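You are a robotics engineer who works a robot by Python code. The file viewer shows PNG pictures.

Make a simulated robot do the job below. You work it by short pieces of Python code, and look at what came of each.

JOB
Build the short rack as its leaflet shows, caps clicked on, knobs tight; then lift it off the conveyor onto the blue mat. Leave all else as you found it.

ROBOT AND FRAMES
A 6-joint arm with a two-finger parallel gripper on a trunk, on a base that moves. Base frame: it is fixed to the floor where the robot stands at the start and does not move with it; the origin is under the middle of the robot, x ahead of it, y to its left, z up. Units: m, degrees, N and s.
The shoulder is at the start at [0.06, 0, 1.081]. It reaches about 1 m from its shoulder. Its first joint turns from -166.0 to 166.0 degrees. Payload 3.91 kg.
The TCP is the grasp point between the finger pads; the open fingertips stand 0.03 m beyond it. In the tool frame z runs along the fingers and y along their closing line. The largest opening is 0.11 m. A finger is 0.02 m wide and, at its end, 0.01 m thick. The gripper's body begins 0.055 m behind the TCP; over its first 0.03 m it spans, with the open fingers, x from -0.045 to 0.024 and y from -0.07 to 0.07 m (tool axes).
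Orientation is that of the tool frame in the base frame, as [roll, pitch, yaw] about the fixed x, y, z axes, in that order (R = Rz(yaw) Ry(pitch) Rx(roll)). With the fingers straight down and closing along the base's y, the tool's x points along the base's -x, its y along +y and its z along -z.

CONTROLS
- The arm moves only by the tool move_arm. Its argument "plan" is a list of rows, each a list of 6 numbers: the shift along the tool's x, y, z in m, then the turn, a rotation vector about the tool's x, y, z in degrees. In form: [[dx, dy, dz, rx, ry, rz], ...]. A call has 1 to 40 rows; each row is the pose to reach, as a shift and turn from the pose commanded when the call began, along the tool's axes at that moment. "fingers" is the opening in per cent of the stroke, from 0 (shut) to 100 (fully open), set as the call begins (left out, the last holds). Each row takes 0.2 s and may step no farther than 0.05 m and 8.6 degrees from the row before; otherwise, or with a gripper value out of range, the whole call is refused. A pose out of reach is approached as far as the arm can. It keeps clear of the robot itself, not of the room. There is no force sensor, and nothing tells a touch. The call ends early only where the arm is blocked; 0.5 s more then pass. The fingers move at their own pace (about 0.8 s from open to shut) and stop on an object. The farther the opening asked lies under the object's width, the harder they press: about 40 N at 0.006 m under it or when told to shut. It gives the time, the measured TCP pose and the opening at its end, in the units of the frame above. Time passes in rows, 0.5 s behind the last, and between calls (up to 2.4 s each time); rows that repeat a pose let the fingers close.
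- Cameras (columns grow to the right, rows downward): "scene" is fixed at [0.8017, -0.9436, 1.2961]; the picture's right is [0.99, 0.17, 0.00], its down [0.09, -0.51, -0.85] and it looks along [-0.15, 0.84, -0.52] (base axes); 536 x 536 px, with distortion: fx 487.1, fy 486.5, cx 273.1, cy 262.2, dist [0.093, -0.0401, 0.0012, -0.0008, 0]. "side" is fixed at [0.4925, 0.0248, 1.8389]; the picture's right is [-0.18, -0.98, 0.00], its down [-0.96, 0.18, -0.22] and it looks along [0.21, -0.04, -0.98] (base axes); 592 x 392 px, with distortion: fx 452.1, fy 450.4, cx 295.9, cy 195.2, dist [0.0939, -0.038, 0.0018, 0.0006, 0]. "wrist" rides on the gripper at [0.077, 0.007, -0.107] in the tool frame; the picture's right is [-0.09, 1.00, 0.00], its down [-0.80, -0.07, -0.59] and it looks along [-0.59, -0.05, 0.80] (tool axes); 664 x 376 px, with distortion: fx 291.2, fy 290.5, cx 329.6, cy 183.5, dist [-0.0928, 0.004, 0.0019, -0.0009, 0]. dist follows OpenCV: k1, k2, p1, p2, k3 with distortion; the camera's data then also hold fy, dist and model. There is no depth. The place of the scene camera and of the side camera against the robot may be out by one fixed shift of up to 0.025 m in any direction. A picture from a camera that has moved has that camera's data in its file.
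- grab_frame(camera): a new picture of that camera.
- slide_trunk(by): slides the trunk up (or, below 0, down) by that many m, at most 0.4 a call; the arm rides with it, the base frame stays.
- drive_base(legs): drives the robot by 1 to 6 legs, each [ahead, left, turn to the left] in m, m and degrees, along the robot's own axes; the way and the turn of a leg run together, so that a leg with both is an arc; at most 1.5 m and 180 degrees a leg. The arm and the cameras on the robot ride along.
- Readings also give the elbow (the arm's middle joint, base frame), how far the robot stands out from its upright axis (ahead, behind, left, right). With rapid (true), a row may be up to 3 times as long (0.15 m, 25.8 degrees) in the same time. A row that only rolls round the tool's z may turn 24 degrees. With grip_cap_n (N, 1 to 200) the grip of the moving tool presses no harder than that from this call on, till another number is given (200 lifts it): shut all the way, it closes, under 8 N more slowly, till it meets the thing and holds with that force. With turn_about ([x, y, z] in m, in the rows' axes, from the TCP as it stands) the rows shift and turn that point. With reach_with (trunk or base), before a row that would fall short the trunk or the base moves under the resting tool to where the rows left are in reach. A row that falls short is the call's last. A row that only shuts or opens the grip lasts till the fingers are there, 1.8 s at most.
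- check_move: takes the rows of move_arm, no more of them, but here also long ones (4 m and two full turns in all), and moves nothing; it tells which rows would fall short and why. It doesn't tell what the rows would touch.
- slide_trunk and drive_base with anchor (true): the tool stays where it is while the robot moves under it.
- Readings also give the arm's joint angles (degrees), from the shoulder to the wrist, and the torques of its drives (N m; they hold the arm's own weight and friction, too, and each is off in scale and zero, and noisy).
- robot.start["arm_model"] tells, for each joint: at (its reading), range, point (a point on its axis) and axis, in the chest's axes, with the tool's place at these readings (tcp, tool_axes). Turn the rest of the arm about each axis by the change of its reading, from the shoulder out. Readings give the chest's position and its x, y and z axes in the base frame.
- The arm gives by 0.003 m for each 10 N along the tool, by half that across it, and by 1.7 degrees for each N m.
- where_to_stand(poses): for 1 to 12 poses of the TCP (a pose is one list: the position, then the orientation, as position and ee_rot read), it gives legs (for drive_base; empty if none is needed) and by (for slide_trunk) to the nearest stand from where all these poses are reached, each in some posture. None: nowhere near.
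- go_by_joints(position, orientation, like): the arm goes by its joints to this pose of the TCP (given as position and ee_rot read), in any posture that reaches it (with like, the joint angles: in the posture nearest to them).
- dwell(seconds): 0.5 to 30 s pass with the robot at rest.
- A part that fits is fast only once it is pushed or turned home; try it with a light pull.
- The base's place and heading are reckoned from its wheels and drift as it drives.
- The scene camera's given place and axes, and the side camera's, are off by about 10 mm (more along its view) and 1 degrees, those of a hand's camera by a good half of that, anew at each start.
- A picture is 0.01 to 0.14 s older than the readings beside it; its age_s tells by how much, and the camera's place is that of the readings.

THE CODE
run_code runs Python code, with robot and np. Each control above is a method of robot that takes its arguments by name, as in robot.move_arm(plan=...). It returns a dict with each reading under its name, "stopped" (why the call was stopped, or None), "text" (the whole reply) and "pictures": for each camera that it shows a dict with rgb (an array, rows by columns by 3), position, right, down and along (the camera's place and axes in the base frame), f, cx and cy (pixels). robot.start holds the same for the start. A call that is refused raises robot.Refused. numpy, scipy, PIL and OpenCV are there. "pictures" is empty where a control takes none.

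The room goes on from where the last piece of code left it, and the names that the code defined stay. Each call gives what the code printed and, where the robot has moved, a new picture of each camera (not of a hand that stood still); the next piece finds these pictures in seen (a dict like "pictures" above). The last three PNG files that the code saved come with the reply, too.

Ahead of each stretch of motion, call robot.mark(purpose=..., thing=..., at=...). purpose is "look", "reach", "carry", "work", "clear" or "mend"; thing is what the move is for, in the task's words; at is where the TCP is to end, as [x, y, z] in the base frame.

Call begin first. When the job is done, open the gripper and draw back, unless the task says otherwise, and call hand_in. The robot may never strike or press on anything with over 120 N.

Request:
begin()

```text
The code runs in /workdir/runs/start0.
clock: 0.0
position: [0.4116, -0.2792, 1.1357]
ee_rot: [-179.9, -0.1, -180.0]
finger_gap: 0.1099
joint angles: [30.1, 22.1, 0.0, 85.6, 0.0, 72.3, -30.1]
joint torques: [0.04, -18.13, -0.74, -8.66, -0.81, 0.04, 0.14]
elbow: [0.1601, -0.0598, 1.4973]
trunk travel left (down, up): [-0.496, 0.044]
robot x, y, heading: [0.0002, -0.0027, 0.2]
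stands out: [0.496, 0.28, 0.28, 0.349]
chest position: [0.0015, -0.0012, 1.0818]
chest axes: [[1.0, 0.0, -0.0006], [0.0, 1.0, 0.0007], [0.0006, -0.0007, 1.0]]
at 0 s; pictures: scene, wrist, side
```

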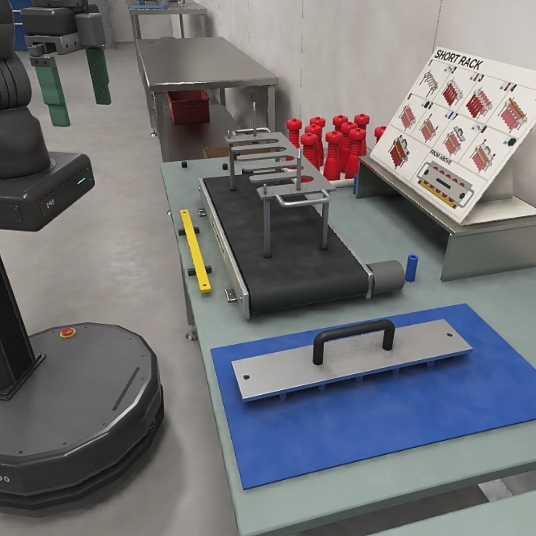

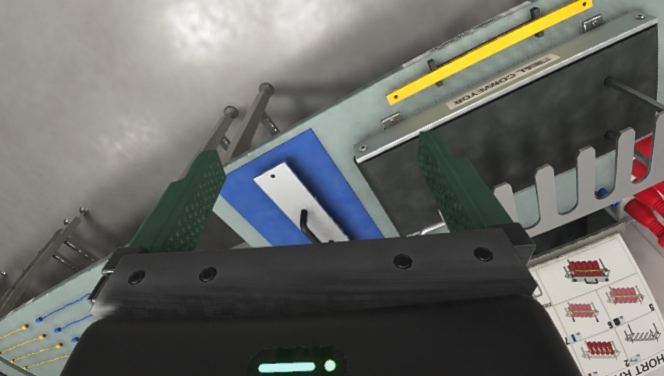

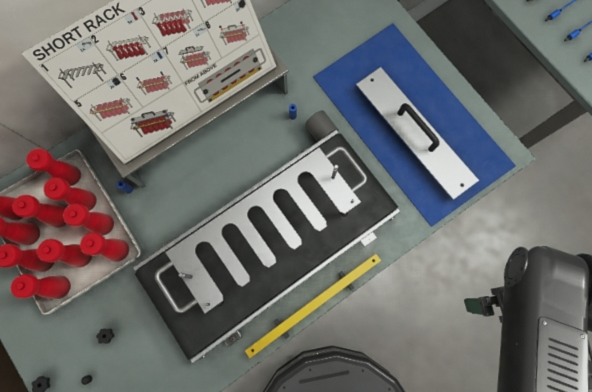

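```python
from PIL import Image
import numpy as np
print(robot.start.keys())
for k,v in robot.start.items():
    if k not in('pictures','text'): print(k,v)
P=robot.start['pictures']
for k,v in P.items():
    print(k,{a:b for a,b in v.items() if a!='rgb'})
def crop(pic,box,s,name):
    im=Image.fromarray(pic['rgb']).crop(box)
    im=im.resize((int(im.width*s),int(im.height*s)),Image.LANCZOS); im.save(name)
crop(P['scene'],(360,30,536,240),6,'a.png')
crop(P['side'],(10,0,300,180),5,'b.png')
crop(P['side'],(0,0,592,392),2.5,'c.png')
```

```text
dict_keys(['stopped', 'text', 'clock', 'position', 'ee_rot', 'finger_gap', 'joint angles', 'joint torques', 'elbow', 'trunk travel left (down, up)', 'robot x, y, heading', 'stands out', 'chest position', 'chest axes', 'pictures', 'arm_model'])
stopped None
clock 0.0
position [0.4116, -0.2792, 1.1357]
ee_rot [-179.9, -0.1, -180.0]
finger_gap 0.1099
joint angles [30.1, 22.1, 0.0, 85.6, 0.0, 72.3, -30.1]
joint torques [0.04, -18.13, -0.74, -8.66, -0.81, 0.04, 0.14]
elbow [0.1601, -0.0598, 1.4973]
trunk travel left (down, up) [-0.496, 0.044]
robot x, y, heading [0.0002, -0.0027, 0.2]
stands out [0.496, 0.28, 0.28, 0.349]
chest position [0.0015, -0.0012, 1.0818]
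chest axes [[1.0, 0.0, -0.0006], [0.0, 1.0, 0.0007], [0.0006, -0.0007, 1.0]]
arm_model {'at': [30.08, 22.12, 0.0, 85.61, 0.0, 72.28, -30.08], 'range': [[-164.0, 164.0], [-84.0, 118.0], [0.0, 0.0], [2.0, 152.0], [-164.0, 164.0], [-115.0, 115.0], [-172.0, 172.0]], 'point': [[0.0595, 0.0007, -0.1798], [0.0593, 0.0008, 0.0002], [0.1013, -0.0234, 0.1197], [0.1591, -0.0568, 0.4174], [0.2409, -0.1042, 0.3348], [0.4101, -0.2775, 0.2605], [0.4102, -0.2775, 0.1905]], 'axis': [[0.0006, -0.0007, -1.0], [0.5012, 0.8653, -0.0003], [0.0, 0.0, 0.0], [0.5012, 0.8653, -0.0003], [0.8244, -0.4776, -0.3036], [0.5012, 0.8653, -0.0004], [0.0006, -0.0008, -1.0]], 'slides': [False, False, False, False, False, False, False], 'tcp': [0.4102, -0.2777, 0.0555], 'tool_axes': [[-1.0, 0.0, -0.0006], [0.0, 1.0, -0.0008], [0.0006, -0.0008, -1.0]]}
scene {'position': array([ 0.8017, -0.9436,  1.2961]), 'right': array([0.9854, 0.1702, 0.    ]), 'down': array([ 0.0883, -0.5111, -0.855 ]), 'along': array([-0.1455,  0.8425, -0.5186]), 'f': 487.1, 'cx': 273.1, 'cy': 262.2, 'fy': 486.5, 'dist': array([ 0.093 , -0.0401,  0.0012, -0.0008,  0.    ]), 'model': 'radial', 'age_s': 0.018}
wrist {'position': array([ 0.3341, -0.2711,  1.2428]), 'right': array([8.620e-02, 9.963e-01, 4.000e-04]), 'down': array([ 0.8006, -0.0694,  0.5952]), 'along': array([ 0.593 , -0.051 , -0.8036]), 'f': 291.2, 'cx': 329.6, 'cy': 183.5, 'fy': 290.5, 'dist': array([-0.0928,  0.004 ,  0.0019, -0.0009,  0.    ]), 'model': 'radial', 'age_s': 0.031}
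side {'position': array([0.4925, 0.0248, 1.8389]), 'right': array([-0.1842, -0.9829,  0.    ]), 'down': array([-0.9596,  0.1798, -0.2163]), 'along': array([ 0.2126, -0.0398, -0.9763]), 'f': 452.1, 'cx': 295.9, 'cy': 195.2, 'fy': 450.4, 'dist': array([ 0.0939, -0.038 ,  0.0018,  0.0006,  0.    ]), 'model': 'radial', 'age_s': 0.043}
at 0 s; pictures: a.png, b.png, c.png
```

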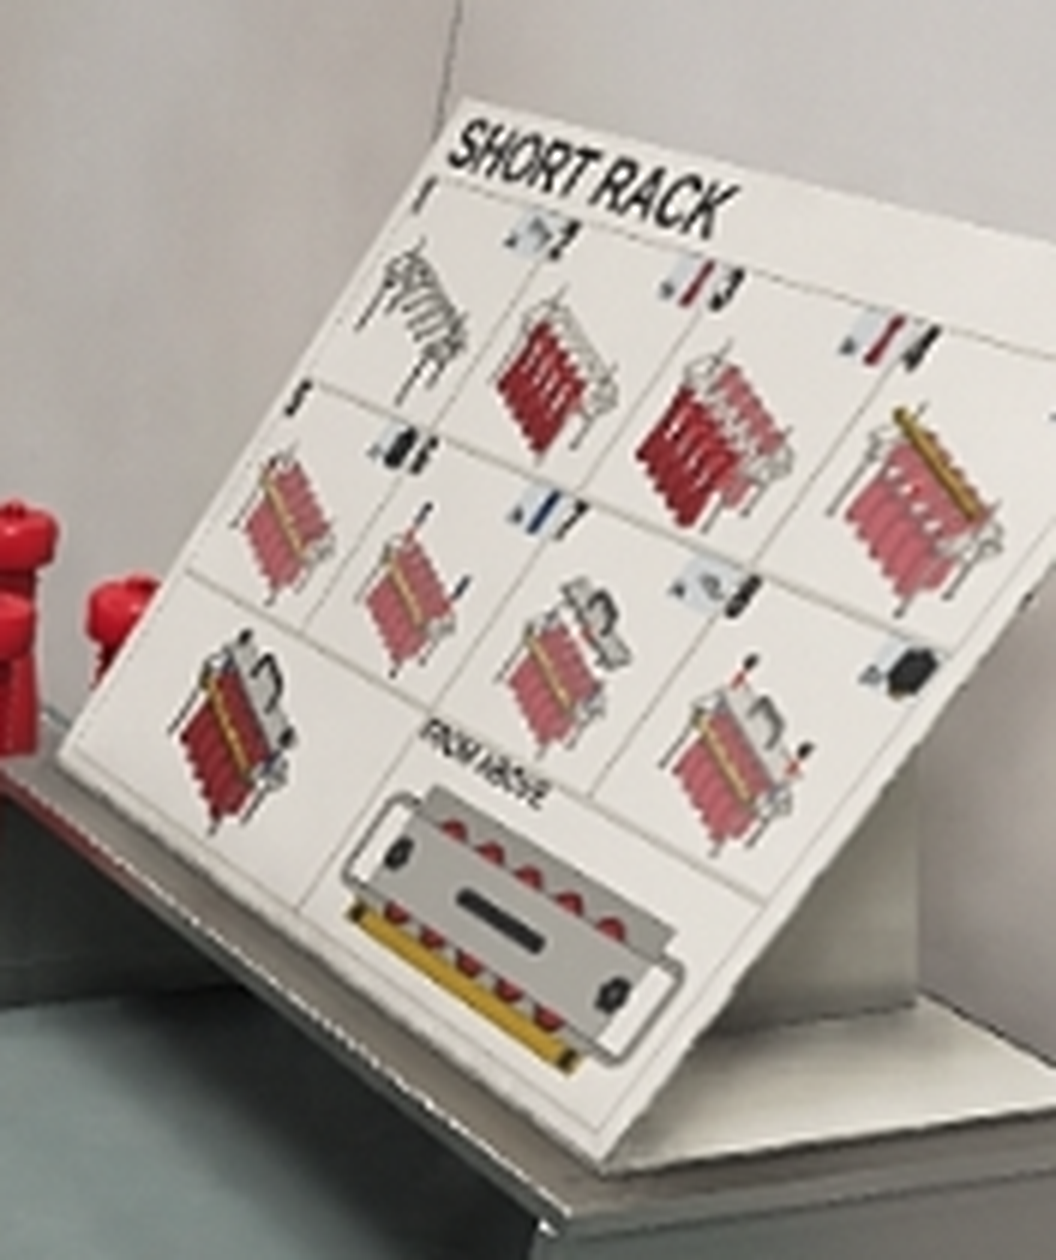

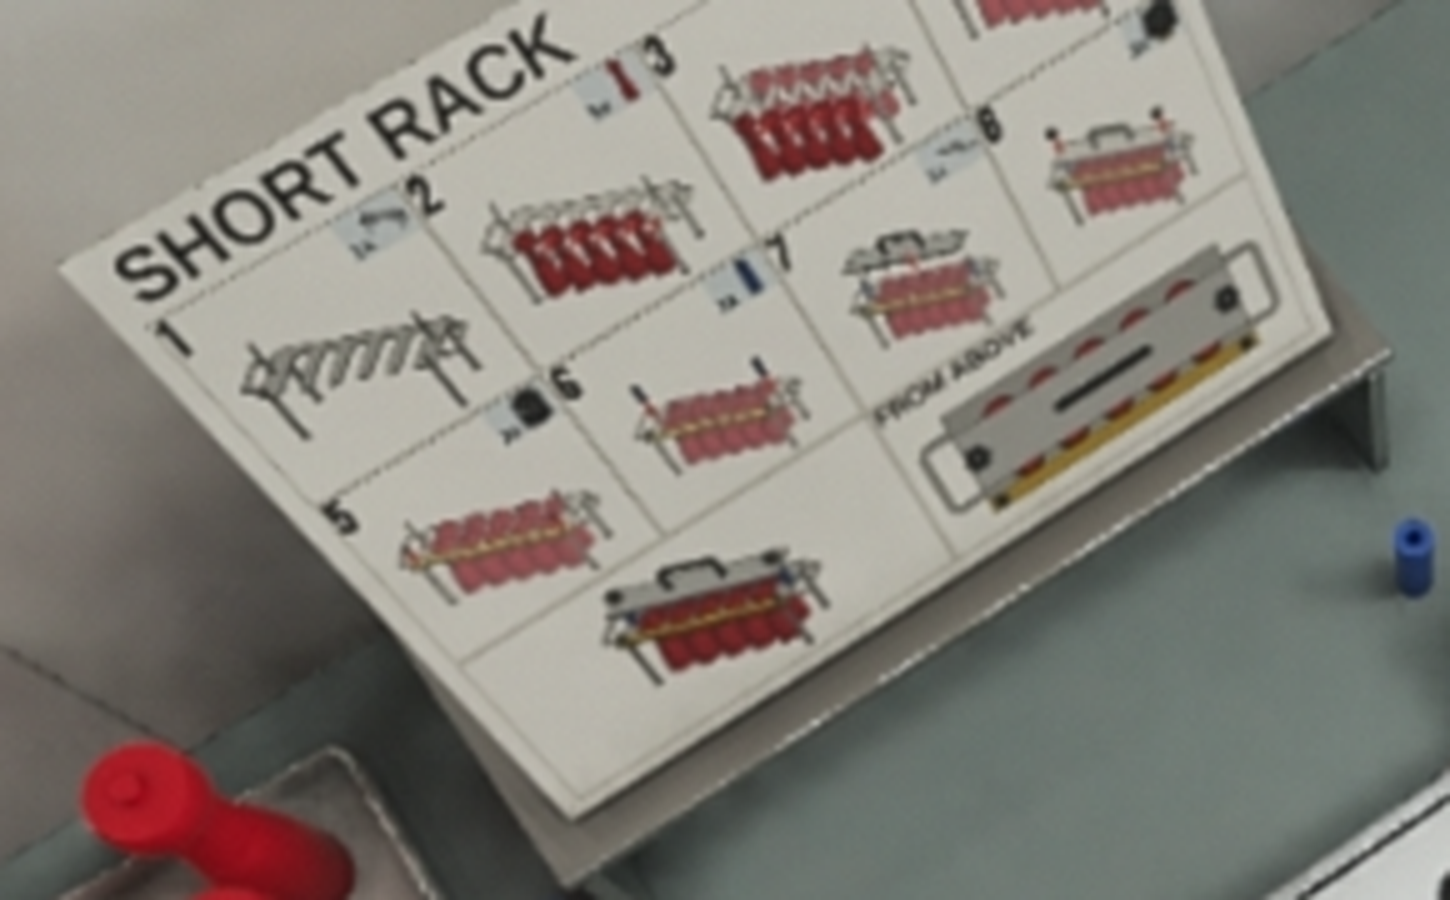

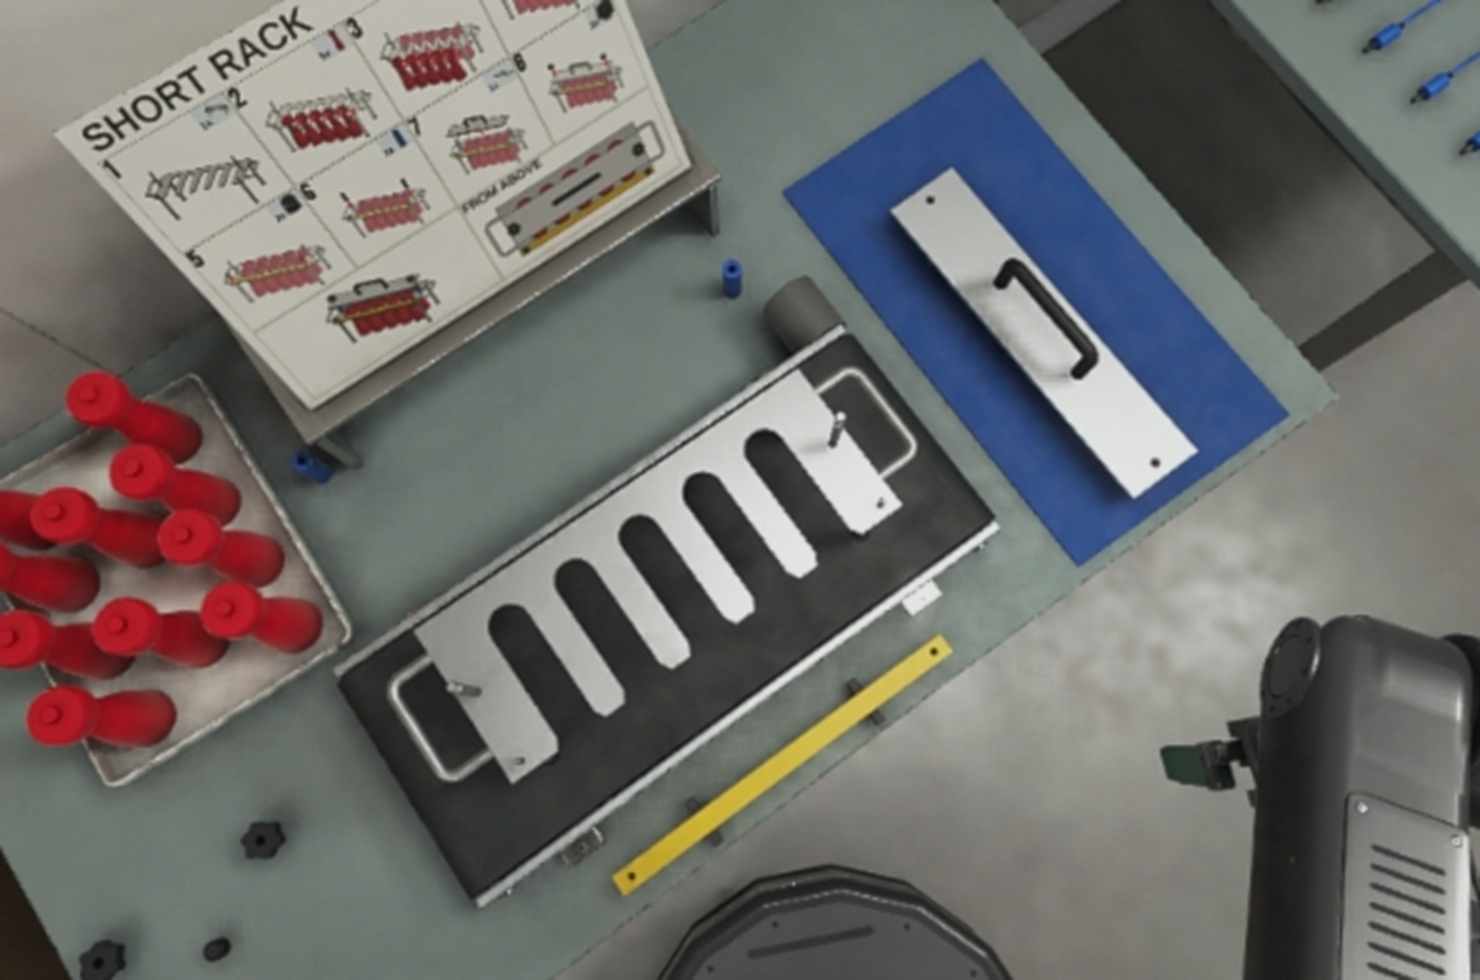

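```python
crop(P['scene'],(150,90,400,330),5,'a.png')
crop(P['scene'],(190,250,536,500),4,'b.png')
crop(P['wrist'],(0,0,664,376),2.2,'c.png')
```

```text
at 0 s; pictures: a.png, b.png, c.png
```

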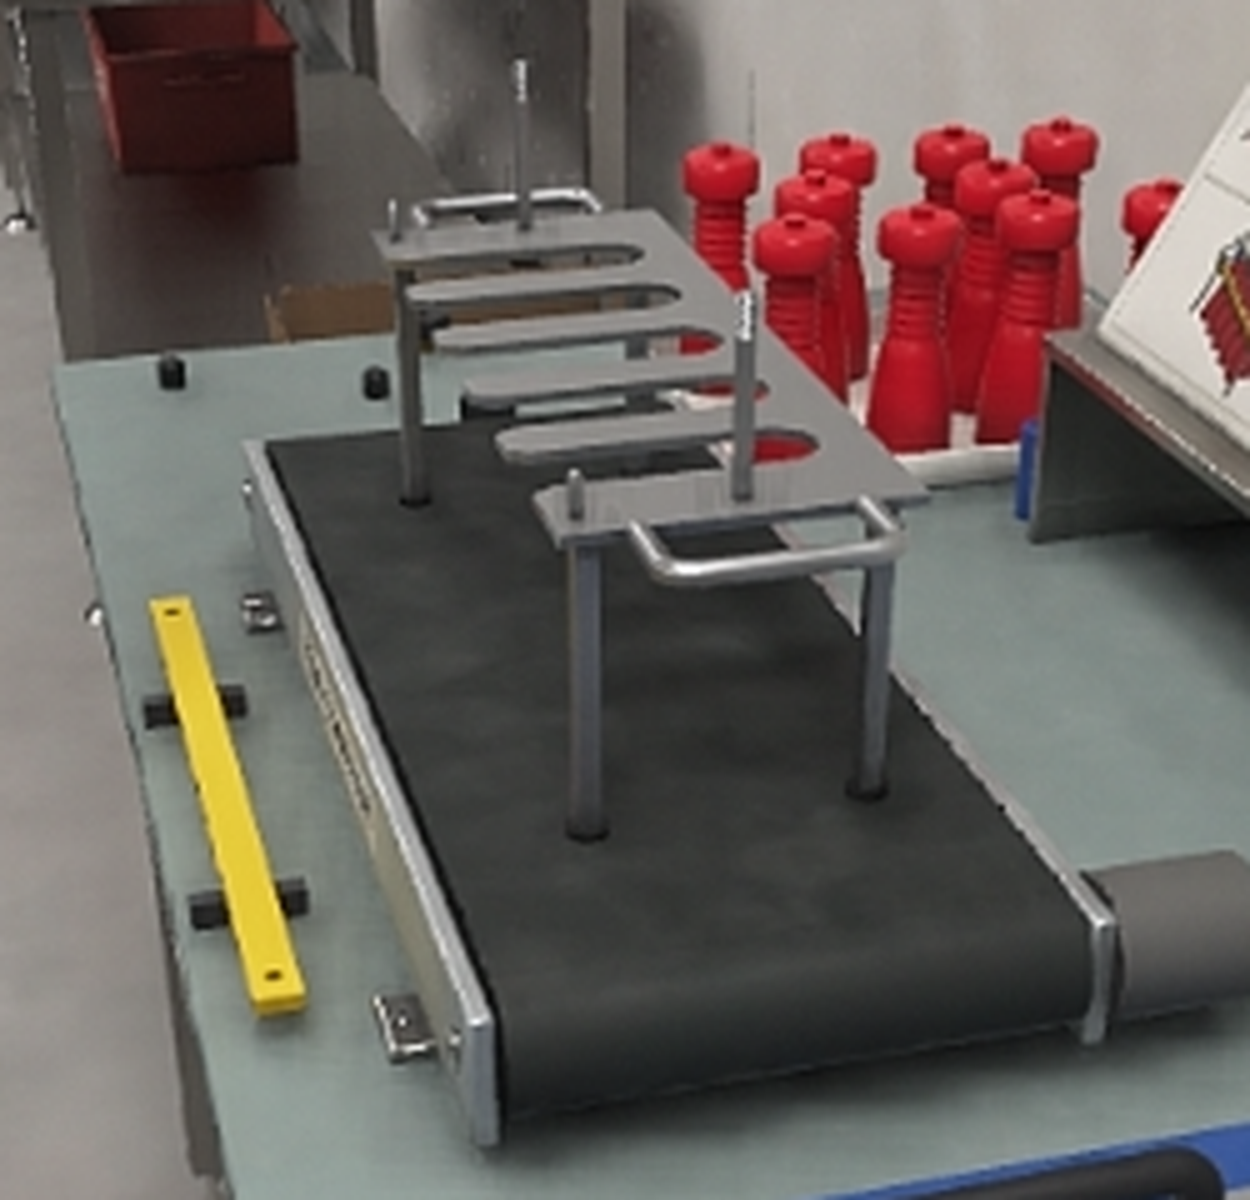

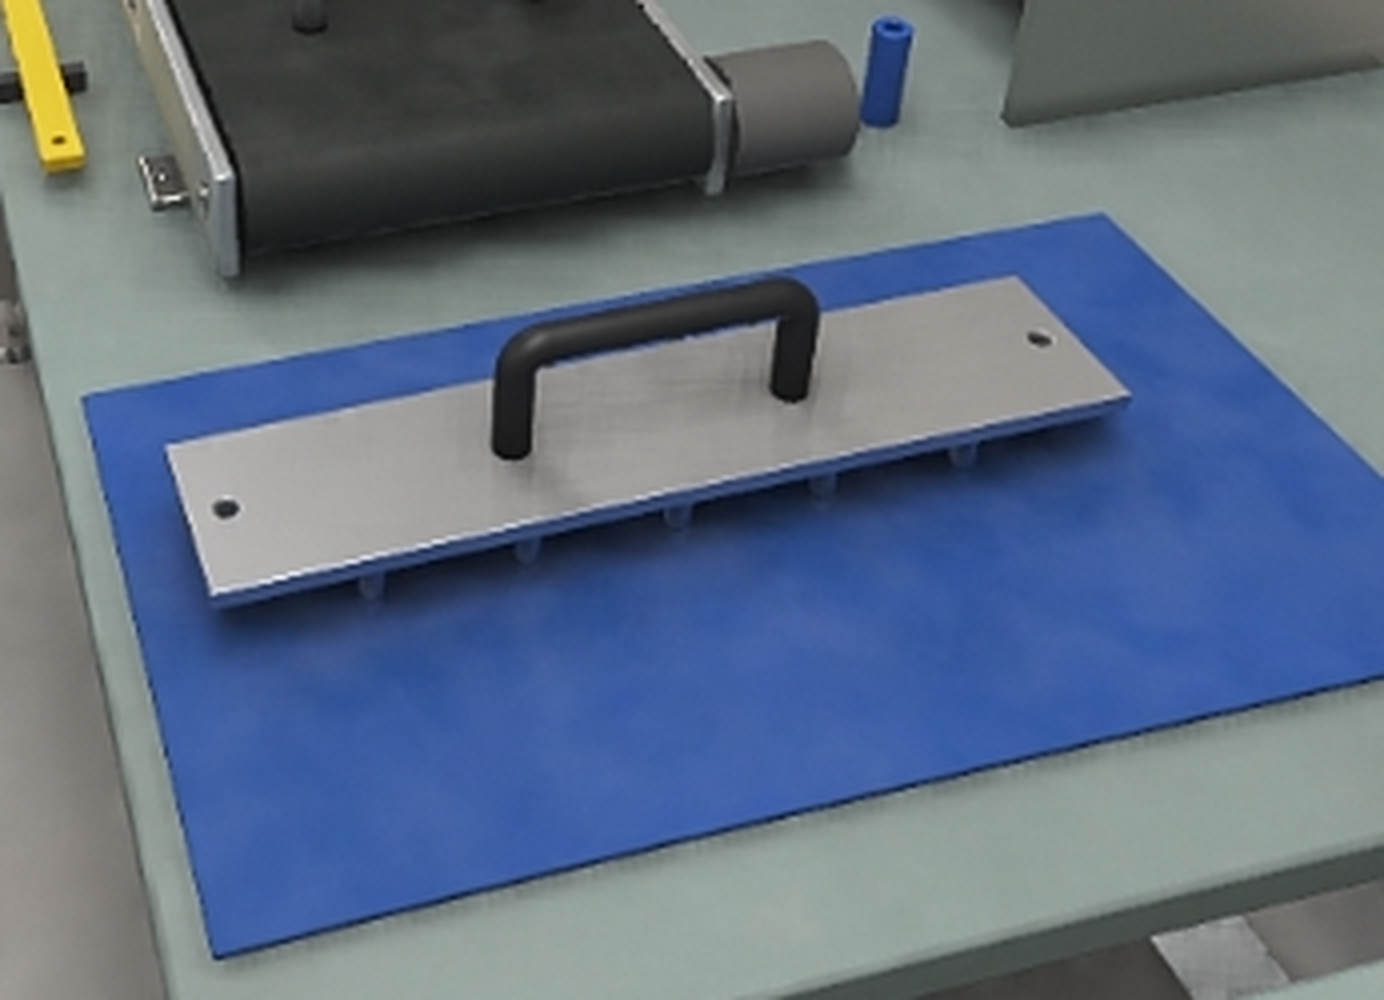

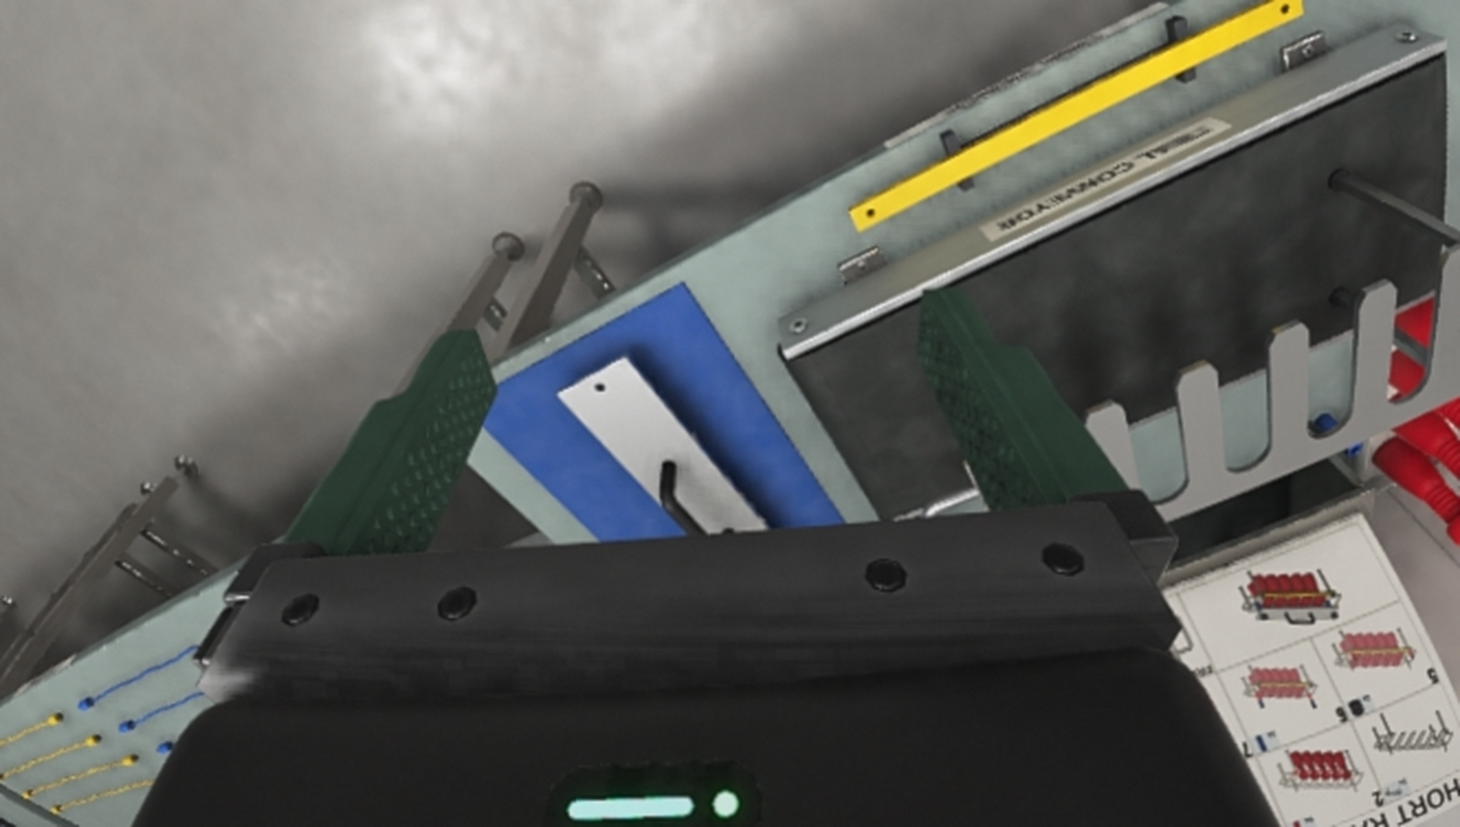

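```python
import cv2
from scipy.spatial.transform import Rotation as Rot
from scipy.optimize import least_squares
def camR(c): return np.array([c['right'],c['down'],c['along']])
def K(c): return np.array([[c['f'],0,c['cx']],[0,c['fy'],c['cy']],[0,0,1.]])
def ray(c,uv):
    p=cv2.undistortPointsIter(np.array(uv,float).reshape(1,1,2),K(c),np.array(c['dist'],float),None,None,(3,50,1e-9)).ravel()
    d=camR(c).T@np.array([p[0],p[1],1]); return d/np.linalg.norm(d)
def proj(c,X):
    X=np.atleast_2d(X).astype(float); q=(X-c['position'])@camR(c).T
    x=q[:,0]/q[:,2];y=q[:,1]/q[:,2];r2=x*x+y*y;k1,k2,p1,p2,k3=c['dist']
    s=1+k1*r2+k2*r2*r2
    xd=x*s+2*p1*x*y+p2*(r2+2*x*x); yd=y*s+p1*(r2+2*y*y)+2*p2*x*y
    return np.stack([c['f']*xd+c['cx'],c['fy']*yd+c['cy']],1)
def onz(c,uv,z):
    d=ray(c,uv); return c['position']+d*(z-c['position'][2])/d[2]
def tri(obs):
    A=np.zeros((3,3));b=np.zeros(3)
    for c,uv in obs:
        d=ray(c,uv);M=np.eye(3)-np.outer(d,d);A+=M;b+=M@c['position']
    X=np.linalg.solve(A,b)
    return X,[np.round(proj(c,X)[0]-uv,1) for c,uv in obs]
def z_(box,s): return lambda x,y:(box[0]+(x+.5)/s-.5,box[1]+(y+.5)/s-.5)
sa=z_((150,90),5); sb=z_((190,250),4); wc=z_((0,0),2.2); sd=z_((0,0),2.5)
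S,D,W=P['scene'],P['side'],P['wrist']
pts={
'barhole_near':[(S,sa(273,974)),(D,sd(934,651)),(W,wc(870,212))],
'barhole_far':[(S,sa(171,611)),(D,sd(631,876)),(W,wc(1285,9))],
'plhole1':[(S,sb(226,508)),(D,sd(1155,462)),(W,wc(600,387))],
'plhole2':[(S,sb(1039,338)),(D,sd(930,200))],
'mat1':[(S,sb(83,398)),(D,sd(1081,566)),(W,wc(684,283))],
'mat2':[(S,sb(216,957)),(D,sd(1288,414))],
'mat3':[(S,sb(1103,212)),(D,sd(784,191))],
'rodtopN':[(S,sa(745,293)),(D,sd(841,414))],
'rodtopF':[(S,sa(520,60)),(D,sd(451,686))],
'pinN':[(S,sa(575,470)),(D,sd(882,499))],
'pinF':[(S,sa(393,200)),(D,sd(518,761))],
'spacerN':[(S,sb(892,25)),(D,sd(732,268))],
'plc1':[(S,sb(166,446)),(D,sd(1133,498)),(W,wc(626,357))],
'plc2':[(S,sb(212,596)),(D,sd(1198,451)),(W,wc(557,394))],
'plc3':[(S,sb(1131,396)),(D,sd(950,168))],
'plc4':[(S,sb(1016,277)),(D,sd(890,210))],
'rackc1':[(S,sa(930,490)),(D,sd(800,368))],
'rackc2':[(S,sa(655,209)),(D,sd(414,630))],
'rackc3':[(S,sa(372,232)),(D,sd(513,783))],
'rackc4':[(S,sa(556,535)),(D,sd(902,503))],
}
np.set_printoptions(precision=4,suppress=True,linewidth=150)
for k,o in pts.items(): print(k,*tri(o))
```

```text
barhole_near [ 0.5292 -0.1703  0.7496] [array([0.3, 1.8]), array([0.6, 4.5]), array([0.7, 5.9])]
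barhole_far [0.3833 0.1415 0.7498] [array([0.8, 2.1]), array([2. , 4.4]), array([3.1, 5.5])]
plhole1 [ 0.6705 -0.4165  0.7608] [array([0.7, 2.4]), array([-0.2,  3.8]), array([0.4, 4.2])]
plhole2 [ 0.9842 -0.2641  0.77  ] [array([ 1.7, -0.4]), array([0.2, 1.1])]
mat1 [ 0.5871 -0.3308  0.7295] [array([0.4, 1.6]), array([-0.6,  3.9]), array([-0.4,  4.6])]
mat2 [ 0.7045 -0.5718  0.7336] [array([ 3.3, -0.5]), array([0.9, 1.4])]
mat3 [ 1.0364 -0.124   0.7411] [array([ 1.5, -0.4]), array([0.2, 1.1])]
rodtopN [ 0.7076 -0.0947  1.0189] [array([ 3.5, -0.9]), array([1.2, 3.1])]
rodtopF [0.5612 0.2174 1.0211] [array([ 2.7, -0.5]), array([1.4, 3.3])]
pinN [ 0.6497 -0.1214  0.958 ] [array([ 3.1, -0.5]), array([1.2, 2.6])]
pinF [0.503  0.1898 0.96  ] [array([ 2.4, -0.3]), array([1.3, 2.9])]
spacerN [ 0.9381 -0.0511  0.7931] [array([ 1.9, -0.6]), array([0.4, 1.5])]
plc1 [ 0.6398 -0.3869  0.7606] [array([0.8, 2. ]), array([-0.2,  3.8]), array([0.2, 4.2])]
plc2 [ 0.6745 -0.4592  0.7603] [array([0.5, 2.4]), array([-0.4,  3.6]), array([0.2, 4. ])]
plc3 [ 1.0157 -0.2921  0.768 ] [array([ 1.9, -0.4]), array([0.2, 1.1])]
plc4 [ 0.9809 -0.2222  0.7694] [array([ 2. , -0.5]), array([0.2, 1.3])]
rackc1 [ 0.7757 -0.0799  0.9422] [array([ 2.3, -0.6]), array([0.6, 2. ])]
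rackc2 [0.6181 0.2595 0.9421] [array([ 2. , -0.5]), array([1. , 2.4])]
rackc3 [0.4885 0.1995 0.9409] [array([ 2.2, -0.2]), array([1.2, 2.6])]
rackc4 [ 0.6464 -0.1397  0.94  ] [array([ 3.4, -0.5]), array([1.3, 2.8])]
at 0 s; pictures: none, as the robot has not moved
```

```python
crop(P['scene'],(275,105,395,200),11,'a.png')
crop(P['side'],(0,135,160,392),5,'b.png')
crop(P['scene'],(155,120,275,200),11,'c.png')
```

```text
at 0 s; pictures: a.png, b.png, c.png
```

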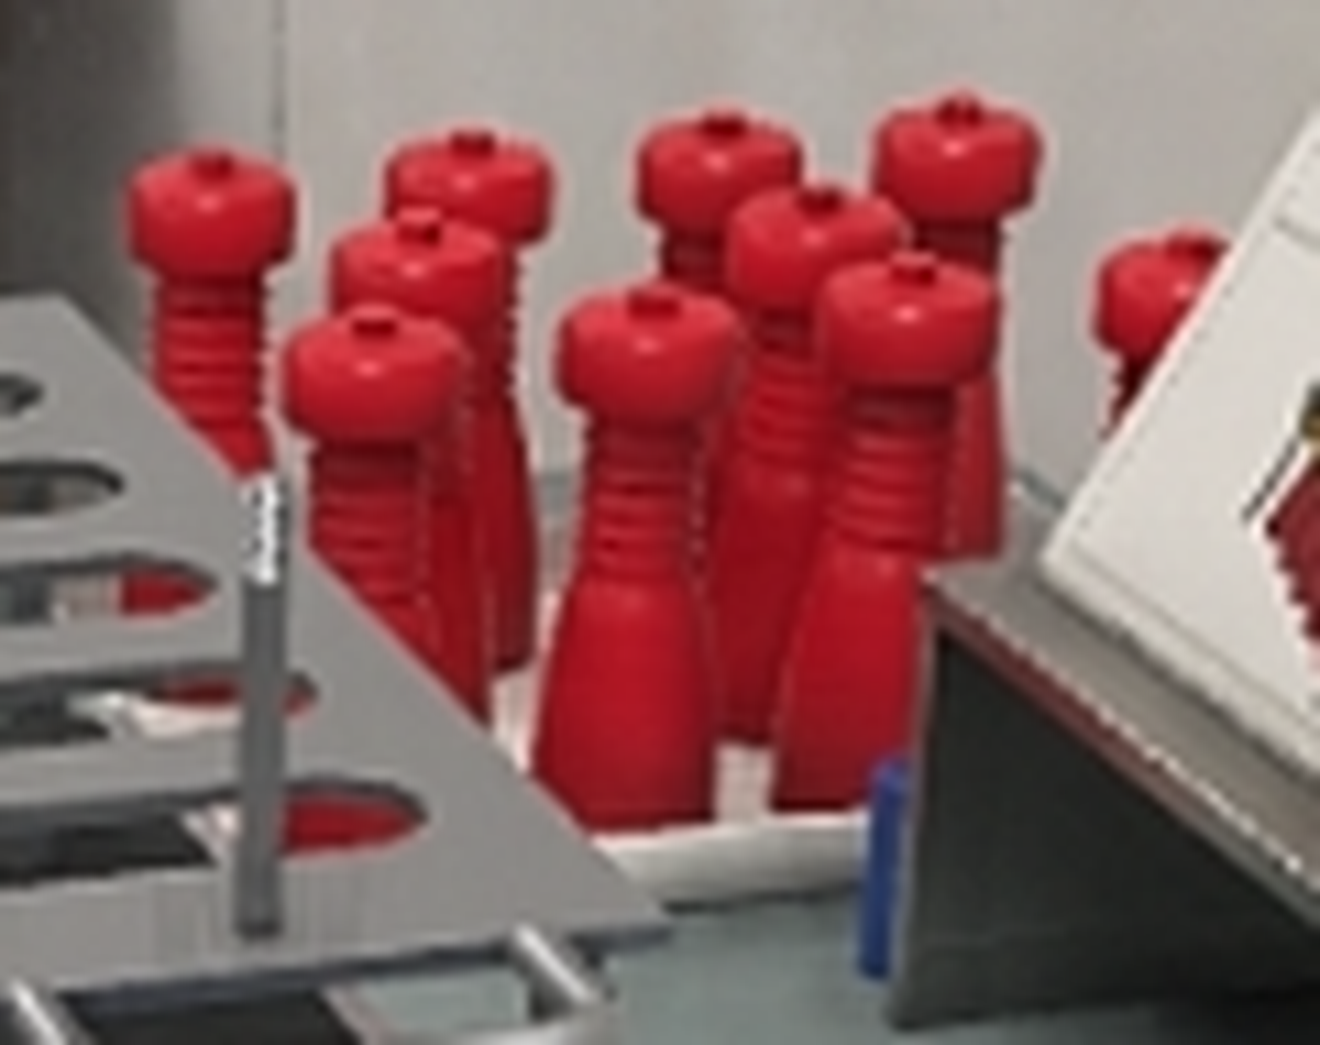

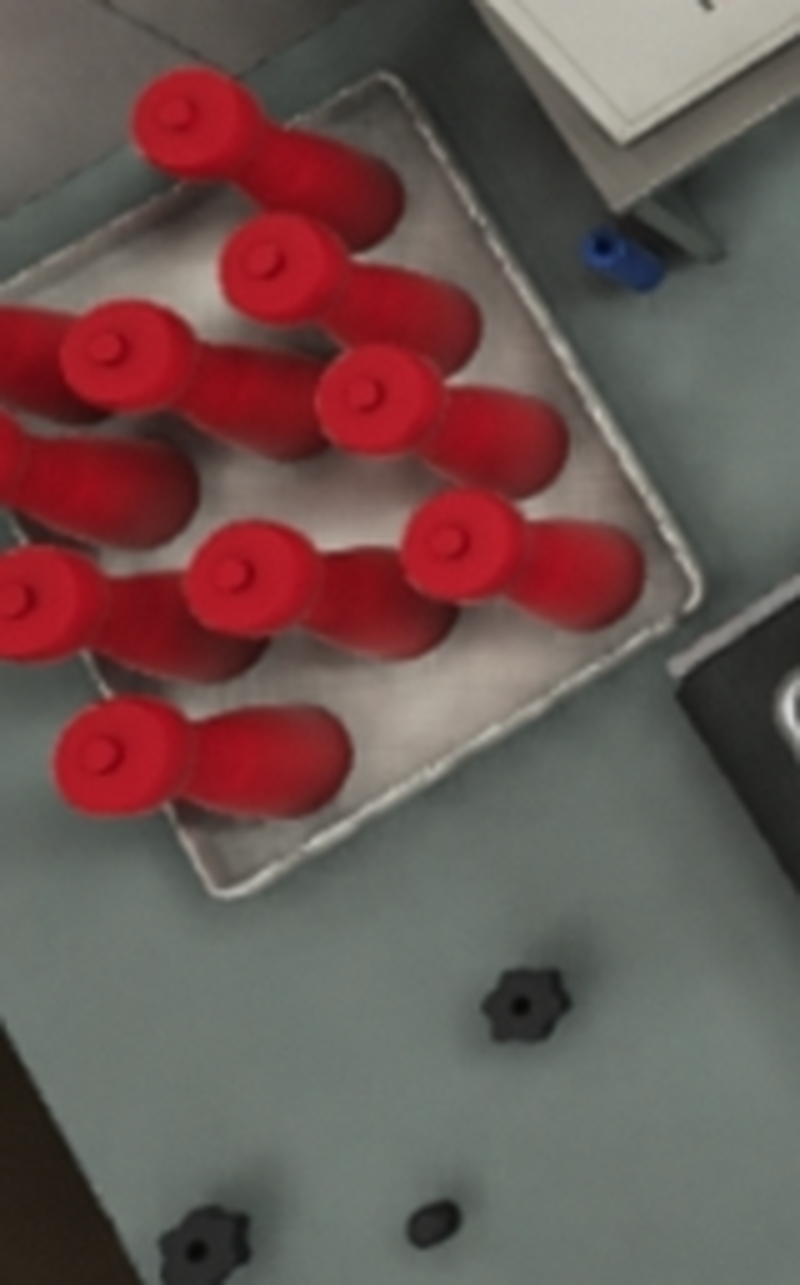

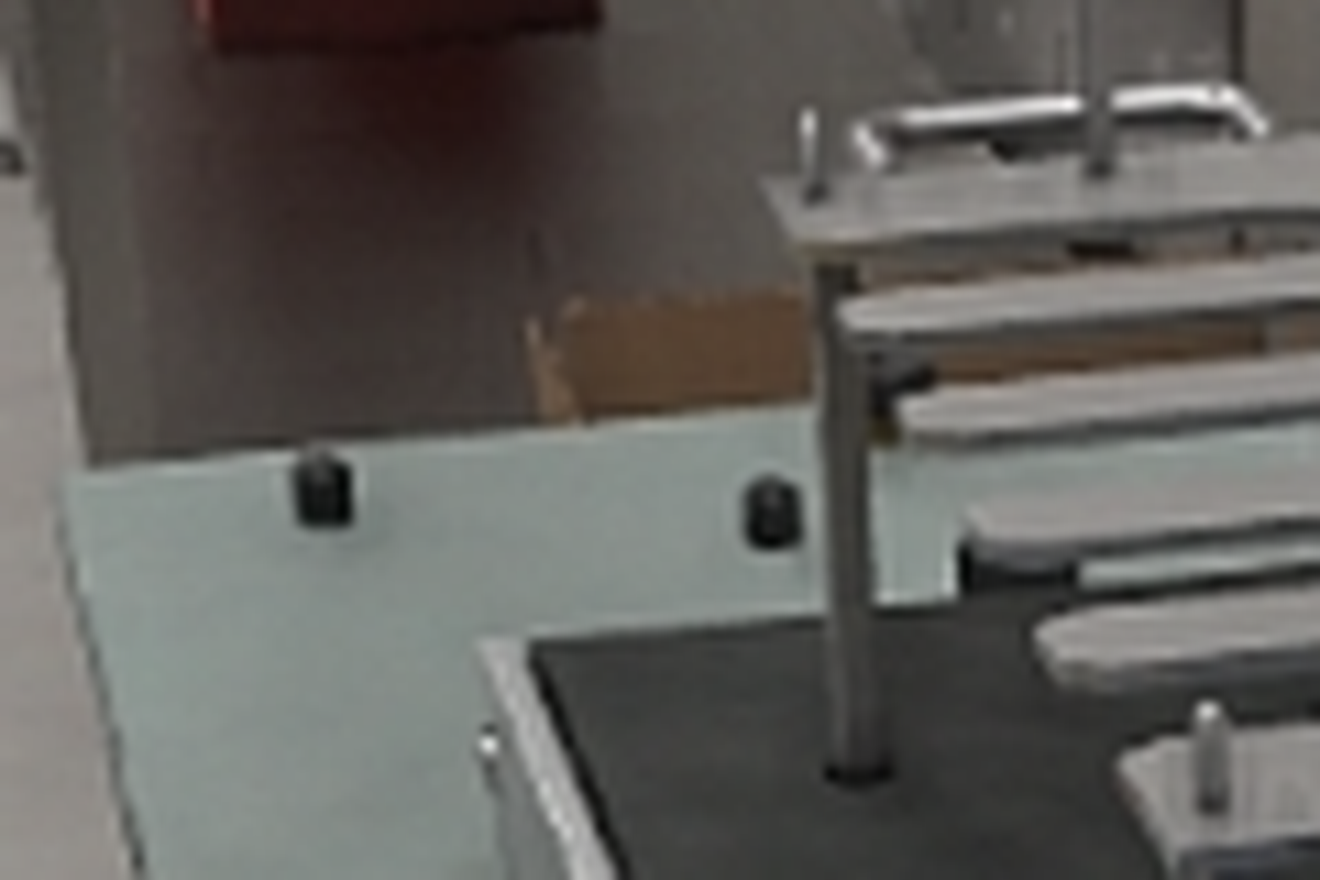

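```python
s1=z_((275,105),11); d1=z_((0,135),5); s2=z_((155,120),11)
th=np.radians(25.1); U=np.array([np.cos(th),np.sin(th),0]); V=np.array([-np.sin(th),np.cos(th),0]); Z=np.array([0,0,1.])
def ab(X): return np.array([X@U,X@V,X[2]])
def xy(a,b,z): return a*U+b*V+z*Z
more={
'p1':[(S,s1(375,315)),(D,d1(448,541))],
'p2':[(S,s1(653,292)),(D,d1(364,395))],
'p3':[(S,s1(913,262)),(D,d1(263,261))],
'p4':[(S,s1(1190,238)),(D,d1(175,113))],
'p5':[(S,s1(418,218)),(D,d1(232,574))],
'p6':[(S,s1(820,190)),(D,d1(107,347))],
'p7':[(S,s1(210,155)),(D,d1(101,754))],
'p8':[(S,s1(472,137)),(D,d1(12,600))],
'cap1':[(S,s2(773,485)),(D,d1(425,1228))],
}
for k,o in more.items():
    X,e=tri(o); print(k,X,ab(X),e)
for k,o in pts.items(): print(k,ab(tri(o)[0]))
for n,uv in dict(p9=s1(724,118),p10=s1(958,98)).items(): print(n,ab(onz(S,uv,0.915)))
print('cap2',ab(onz(S,s2(325,520),0.735)),'cap1',ab(onz(S,s2(773,542),0.735)))
for n,uv in dict(k1=d1(520,1005),k2=d1(197,1251),sp=d1(602,245)).items(): print(n,ab(onz(D,uv,0.76)),ab(onz(D,uv,0.79)))
print('table',ab(onz(S,s2(60,475),0.733)),ab(onz(D,sd(1337,398),0.733)),ab(onz(D,sd(555,975),0.733)))
print('belt',ab(onz(D,sd(480,905),0.79)),ab(onz(D,sd(998,525),0.79)),ab(onz(D,sd(335,675),0.79)),ab(onz(D,sd(845,325),0.79)))
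for uv in [sa(586,835),sa(866,793),sa(414,500)]: print('foot',[ab(onz(S,uv,z)) for z in (0.78,0.79,0.80)])
```

```text
p1 [0.6728 0.4212 0.8935] [0.7879 0.0961 0.8935] [array([ 1.9, -0.5]), array([0.9, 2.4])]
p2 [0.7408 0.4493 0.8944] [0.8614 0.0926 0.8944] [array([ 1.6, -0.5]), array([0.8, 2.1])]
p3 [0.8058 0.4848 0.895 ] [0.9354 0.0972 0.895 ] [array([ 1.6, -0.6]), array([0.8, 2.1])]
p4 [0.8769 0.5148 0.896 ] [1.0125 0.0942 0.896 ] [array([ 1.6, -0.7]), array([0.8, 2.2])]
p5 [0.6752 0.505  0.8953] [0.8257 0.1709 0.8953] [array([ 1.8, -0.6]), array([1. , 2.5])]
p6 [0.7797 0.5479 0.8957] [0.9385 0.1654 0.8957] [array([ 1.7, -0.6]), array([0.9, 2.3])]
p7 [0.6124 0.5581 0.8952] [0.7913 0.2457 0.8952] [array([ 2. , -0.5]), array([1.2, 2.9])]
p8 [0.6815 0.5896 0.8949] [0.8672 0.2448 0.8949] [array([ 1.7, -0.6]), array([1. , 2.5])]
cap1 [0.3996 0.5106 0.7552] [0.5785 0.2929 0.7552] [array([ 1.8, -0.2]), array([1. , 2.4])]
barhole_near [ 0.407  -0.3787  0.7496]
barhole_far [ 0.4071 -0.0344  0.7498]
plhole1 [ 0.4305 -0.6616  0.7608]
plhole2 [ 0.7792 -0.6567  0.77  ]
mat1 [ 0.3914 -0.5486  0.7295]
mat2 [ 0.3954 -0.8166  0.7336]
mat3 [ 0.8859 -0.552   0.7411]
rodtopN [ 0.6006 -0.3859  1.0189]
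rodtopF [ 0.6004 -0.0411  1.0211]
pinN [ 0.5369 -0.3856  0.958 ]
pinF [ 0.536  -0.0415  0.96  ]
spacerN [ 0.8279 -0.4442  0.7931]
plc1 [ 0.4152 -0.6217  0.7606]
plc2 [ 0.416  -0.7019  0.7603]
plc3 [ 0.7959 -0.6954  0.768 ]
plc4 [ 0.794  -0.6173  0.7694]
rackc1 [ 0.6685 -0.4014  0.9422]
rackc2 [ 0.6698 -0.0272  0.9421]
rackc3 [ 0.527  -0.0266  0.9409]
rackc4 [ 0.5261 -0.4007  0.94  ]
p9 [0.9046 0.1678 0.915 ]
p10 [0.9727 0.1686 0.915 ]
cap2 [0.4488 0.3521 0.735 ] cap1 [0.5732 0.3009 0.735 ]
k1 [0.64   0.2121 0.76  ] [0.6349 0.201  0.79  ]
k2 [0.6335 0.3715 0.76  ] [0.6286 0.356  0.79  ]
sp [0.9237 0.0038 0.76  ] [ 0.9107 -0.0015  0.79  ]
table [0.3769 0.4157 0.733 ] [ 0.3844 -0.8669  0.733 ] [0.3882 0.0682 0.733 ]
belt [0.4765 0.0769 0.79  ] [ 0.4758 -0.498   0.79  ] [0.719 0.077 0.79 ] [ 0.7194 -0.5015  0.79  ]
foot [array([ 0.5435, -0.3487,  0.78  ]), array([ 0.5393, -0.3651,  0.79  ]), array([ 0.5351, -0.3815,  0.8   ])]
foot [array([ 0.6683, -0.3461,  0.78  ]), array([ 0.6617, -0.3625,  0.79  ]), array([ 0.655, -0.379,  0.8  ])]
foot [array([0.5442, 0.0204, 0.78  ]), array([ 0.5399, -0.0032,  0.79  ]), array([ 0.5357, -0.0267,  0.8   ])]
at 0 s; pictures: none, as the robot has not moved
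```

```python
def ony(c,uv,y):
    d=ray(c,uv); return c['position']+d*(y-c['position'][1])/d[1]
for uv in [(35,230),(93,198),(93,172),(20,200),(80,153),(20,385),(45,358)]:
    print(uv,[ony(S,uv,y) for y in (-0.12,0,0.12)])
def Rdown(psi,tilt=0):
    # psi: heading (deg, table frame) that the camera looks to; tilt: fingers lean that way
    return Rot.from_euler('z',np.degrees(th)+psi,degrees=True)*Rot.from_euler('y',-tilt,degrees=True)*Rot.from_euler('xyz',[180,0,180],degrees=True)
def pose(a,b,z,psi=0,tilt=0): return list(xy(a,b,z))+list(Rdown(psi,tilt).as_euler('xyz',degrees=True))
ps=[pose(1.0125,0.094,0.90,45),pose(1.0125,0.094,1.06,45),pose(0.449,0.35,0.77),pose(0.407,-0.207,0.775,90),pose(0.605,-0.66,0.83,-90),pose(0.828,-0.444,0.79),pose(0.49,-0.2,0.97,45),pose(0.536,-0.04,0.98)]
print(robot.where_to_stand(poses=[[float(x) for x in p] for p in ps])['text'])
crop(S,(0,0,260,536),2.5,'a.png')
```

```text
(35, 230) [array([ 0.1555, -0.12  ,  0.8161]), array([0.0613, 0.    , 0.7462]), array([-0.0329,  0.12  ,  0.6763])]
(93, 198) [array([ 0.2996, -0.12  ,  0.9003]), array([0.2264, 0.    , 0.8426]), array([0.1532, 0.12  , 0.7849])]
(93, 172) [array([ 0.3111, -0.12  ,  0.9548]), array([0.2396, 0.    , 0.9051]), array([0.1681, 0.12  , 0.8554])]
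(20, 200) [array([ 0.142 , -0.12  ,  0.8829]), array([0.0459, 0.    , 0.8227]), array([-0.0502,  0.12  ,  0.7625])]
(80, 153) [array([ 0.2932, -0.12  ,  0.9907]), array([0.2191, 0.    , 0.9462]), array([0.1451, 0.12  , 0.9017])]
(20, 385) [array([-0.0105, -0.12  ,  0.3452]), array([-0.1289,  0.    ,  0.2067]), array([-0.2472,  0.12  ,  0.0681])]
(45, 358) [array([ 0.0847, -0.12  ,  0.4515]), array([-0.0198,  0.    ,  0.3285]), array([-0.1243,  0.12  ,  0.2054])]
legs: [[0.225, 0.15, 0.0]]
by: 0.0
at 0 s; pictures: scene, wrist, side, a.png
```

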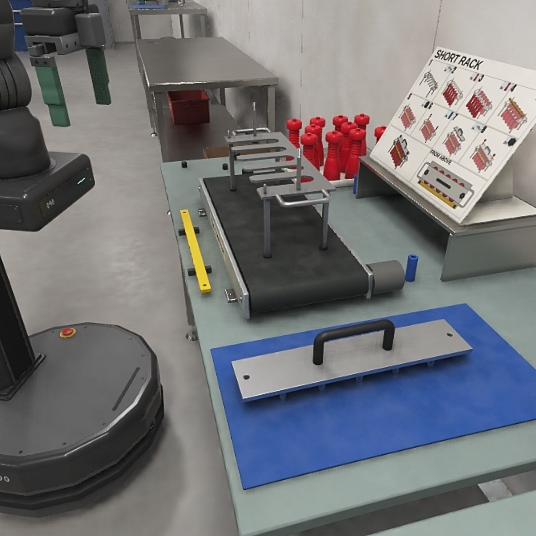

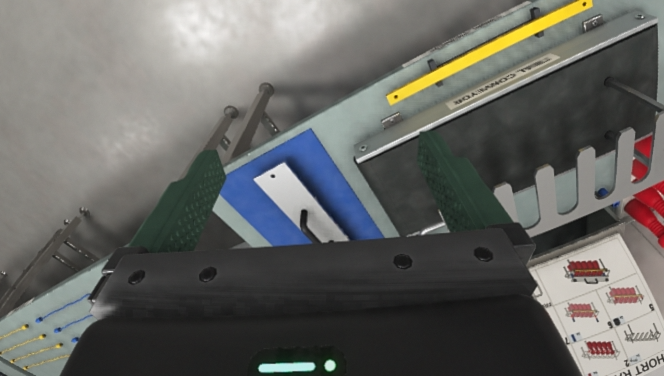

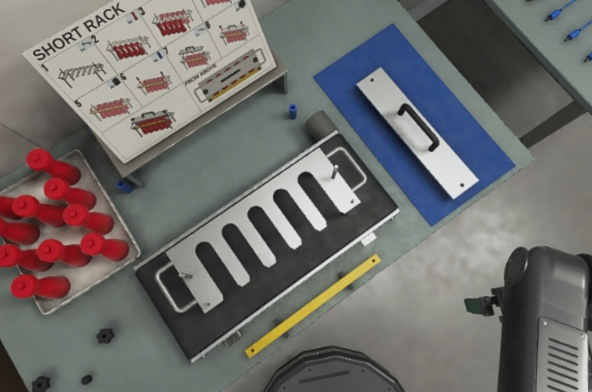

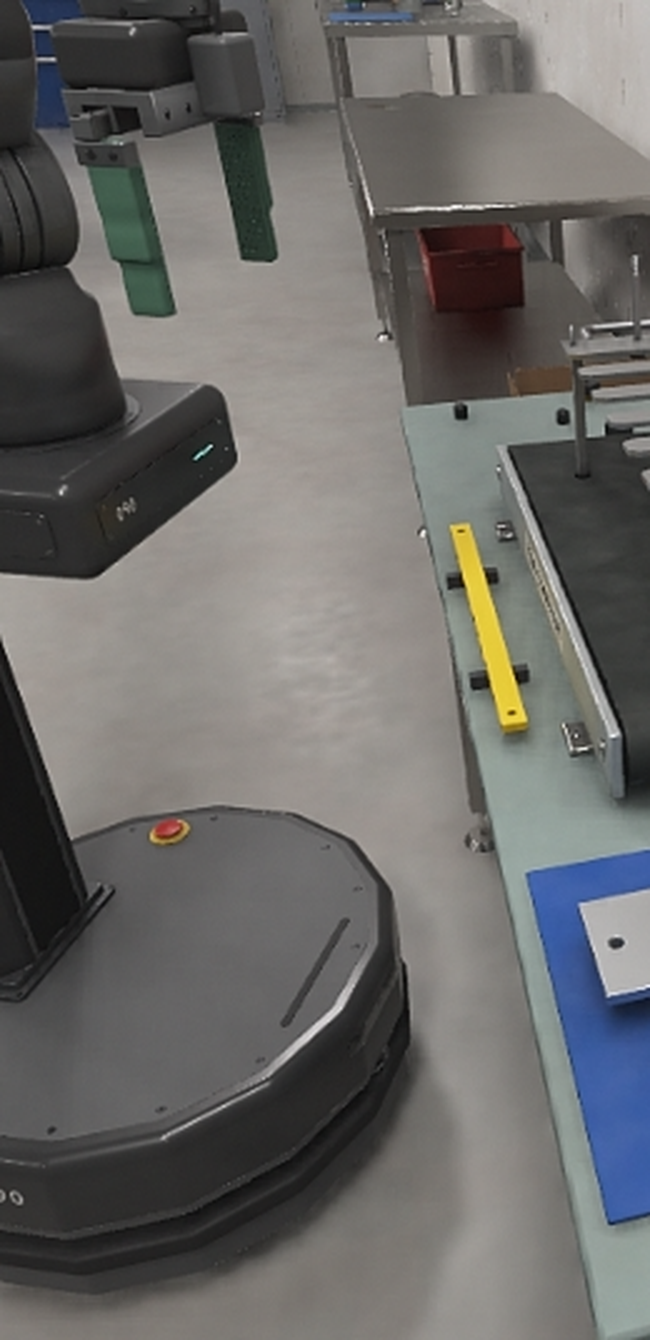

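```python
views={'w0':W}
robot.mark(purpose='reach',thing='red pins in the tray',at=[float(v) for v in xy(0.60,-0.28,1.135)])
r=robot.drive_base(legs=[[0.187,0.043,24.9]])
print(r['text']); last=r
```

```text
clock: 2.0
position: [0.6643, 0.0047, 1.1351]
ee_rot: [179.9, -0.1, -154.7]
finger_gap: 0.1099
joint angles: [30.1, 22.1, 0.0, 85.6, 0.0, 72.4, -30.1]
joint torques: [-0.36, -17.83, -0.27, -8.4, -0.87, 0.1, 0.1]
elbow: [0.3404, 0.0956, 1.4968]
trunk travel left (down, up): [-0.496, 0.044]
robot x, y, heading: [0.1729, 0.0828, 25.2]
stands out: [0.496, 0.28, 0.28, 0.35]
chest position: [0.1742, 0.0803, 1.0812]
chest axes: [[0.9042, 0.4272, -0.0008], [-0.4272, 0.9042, 0.0007], [0.001, -0.0003, 1.0]]
at 2 s; pictures: scene, wrist, side
```

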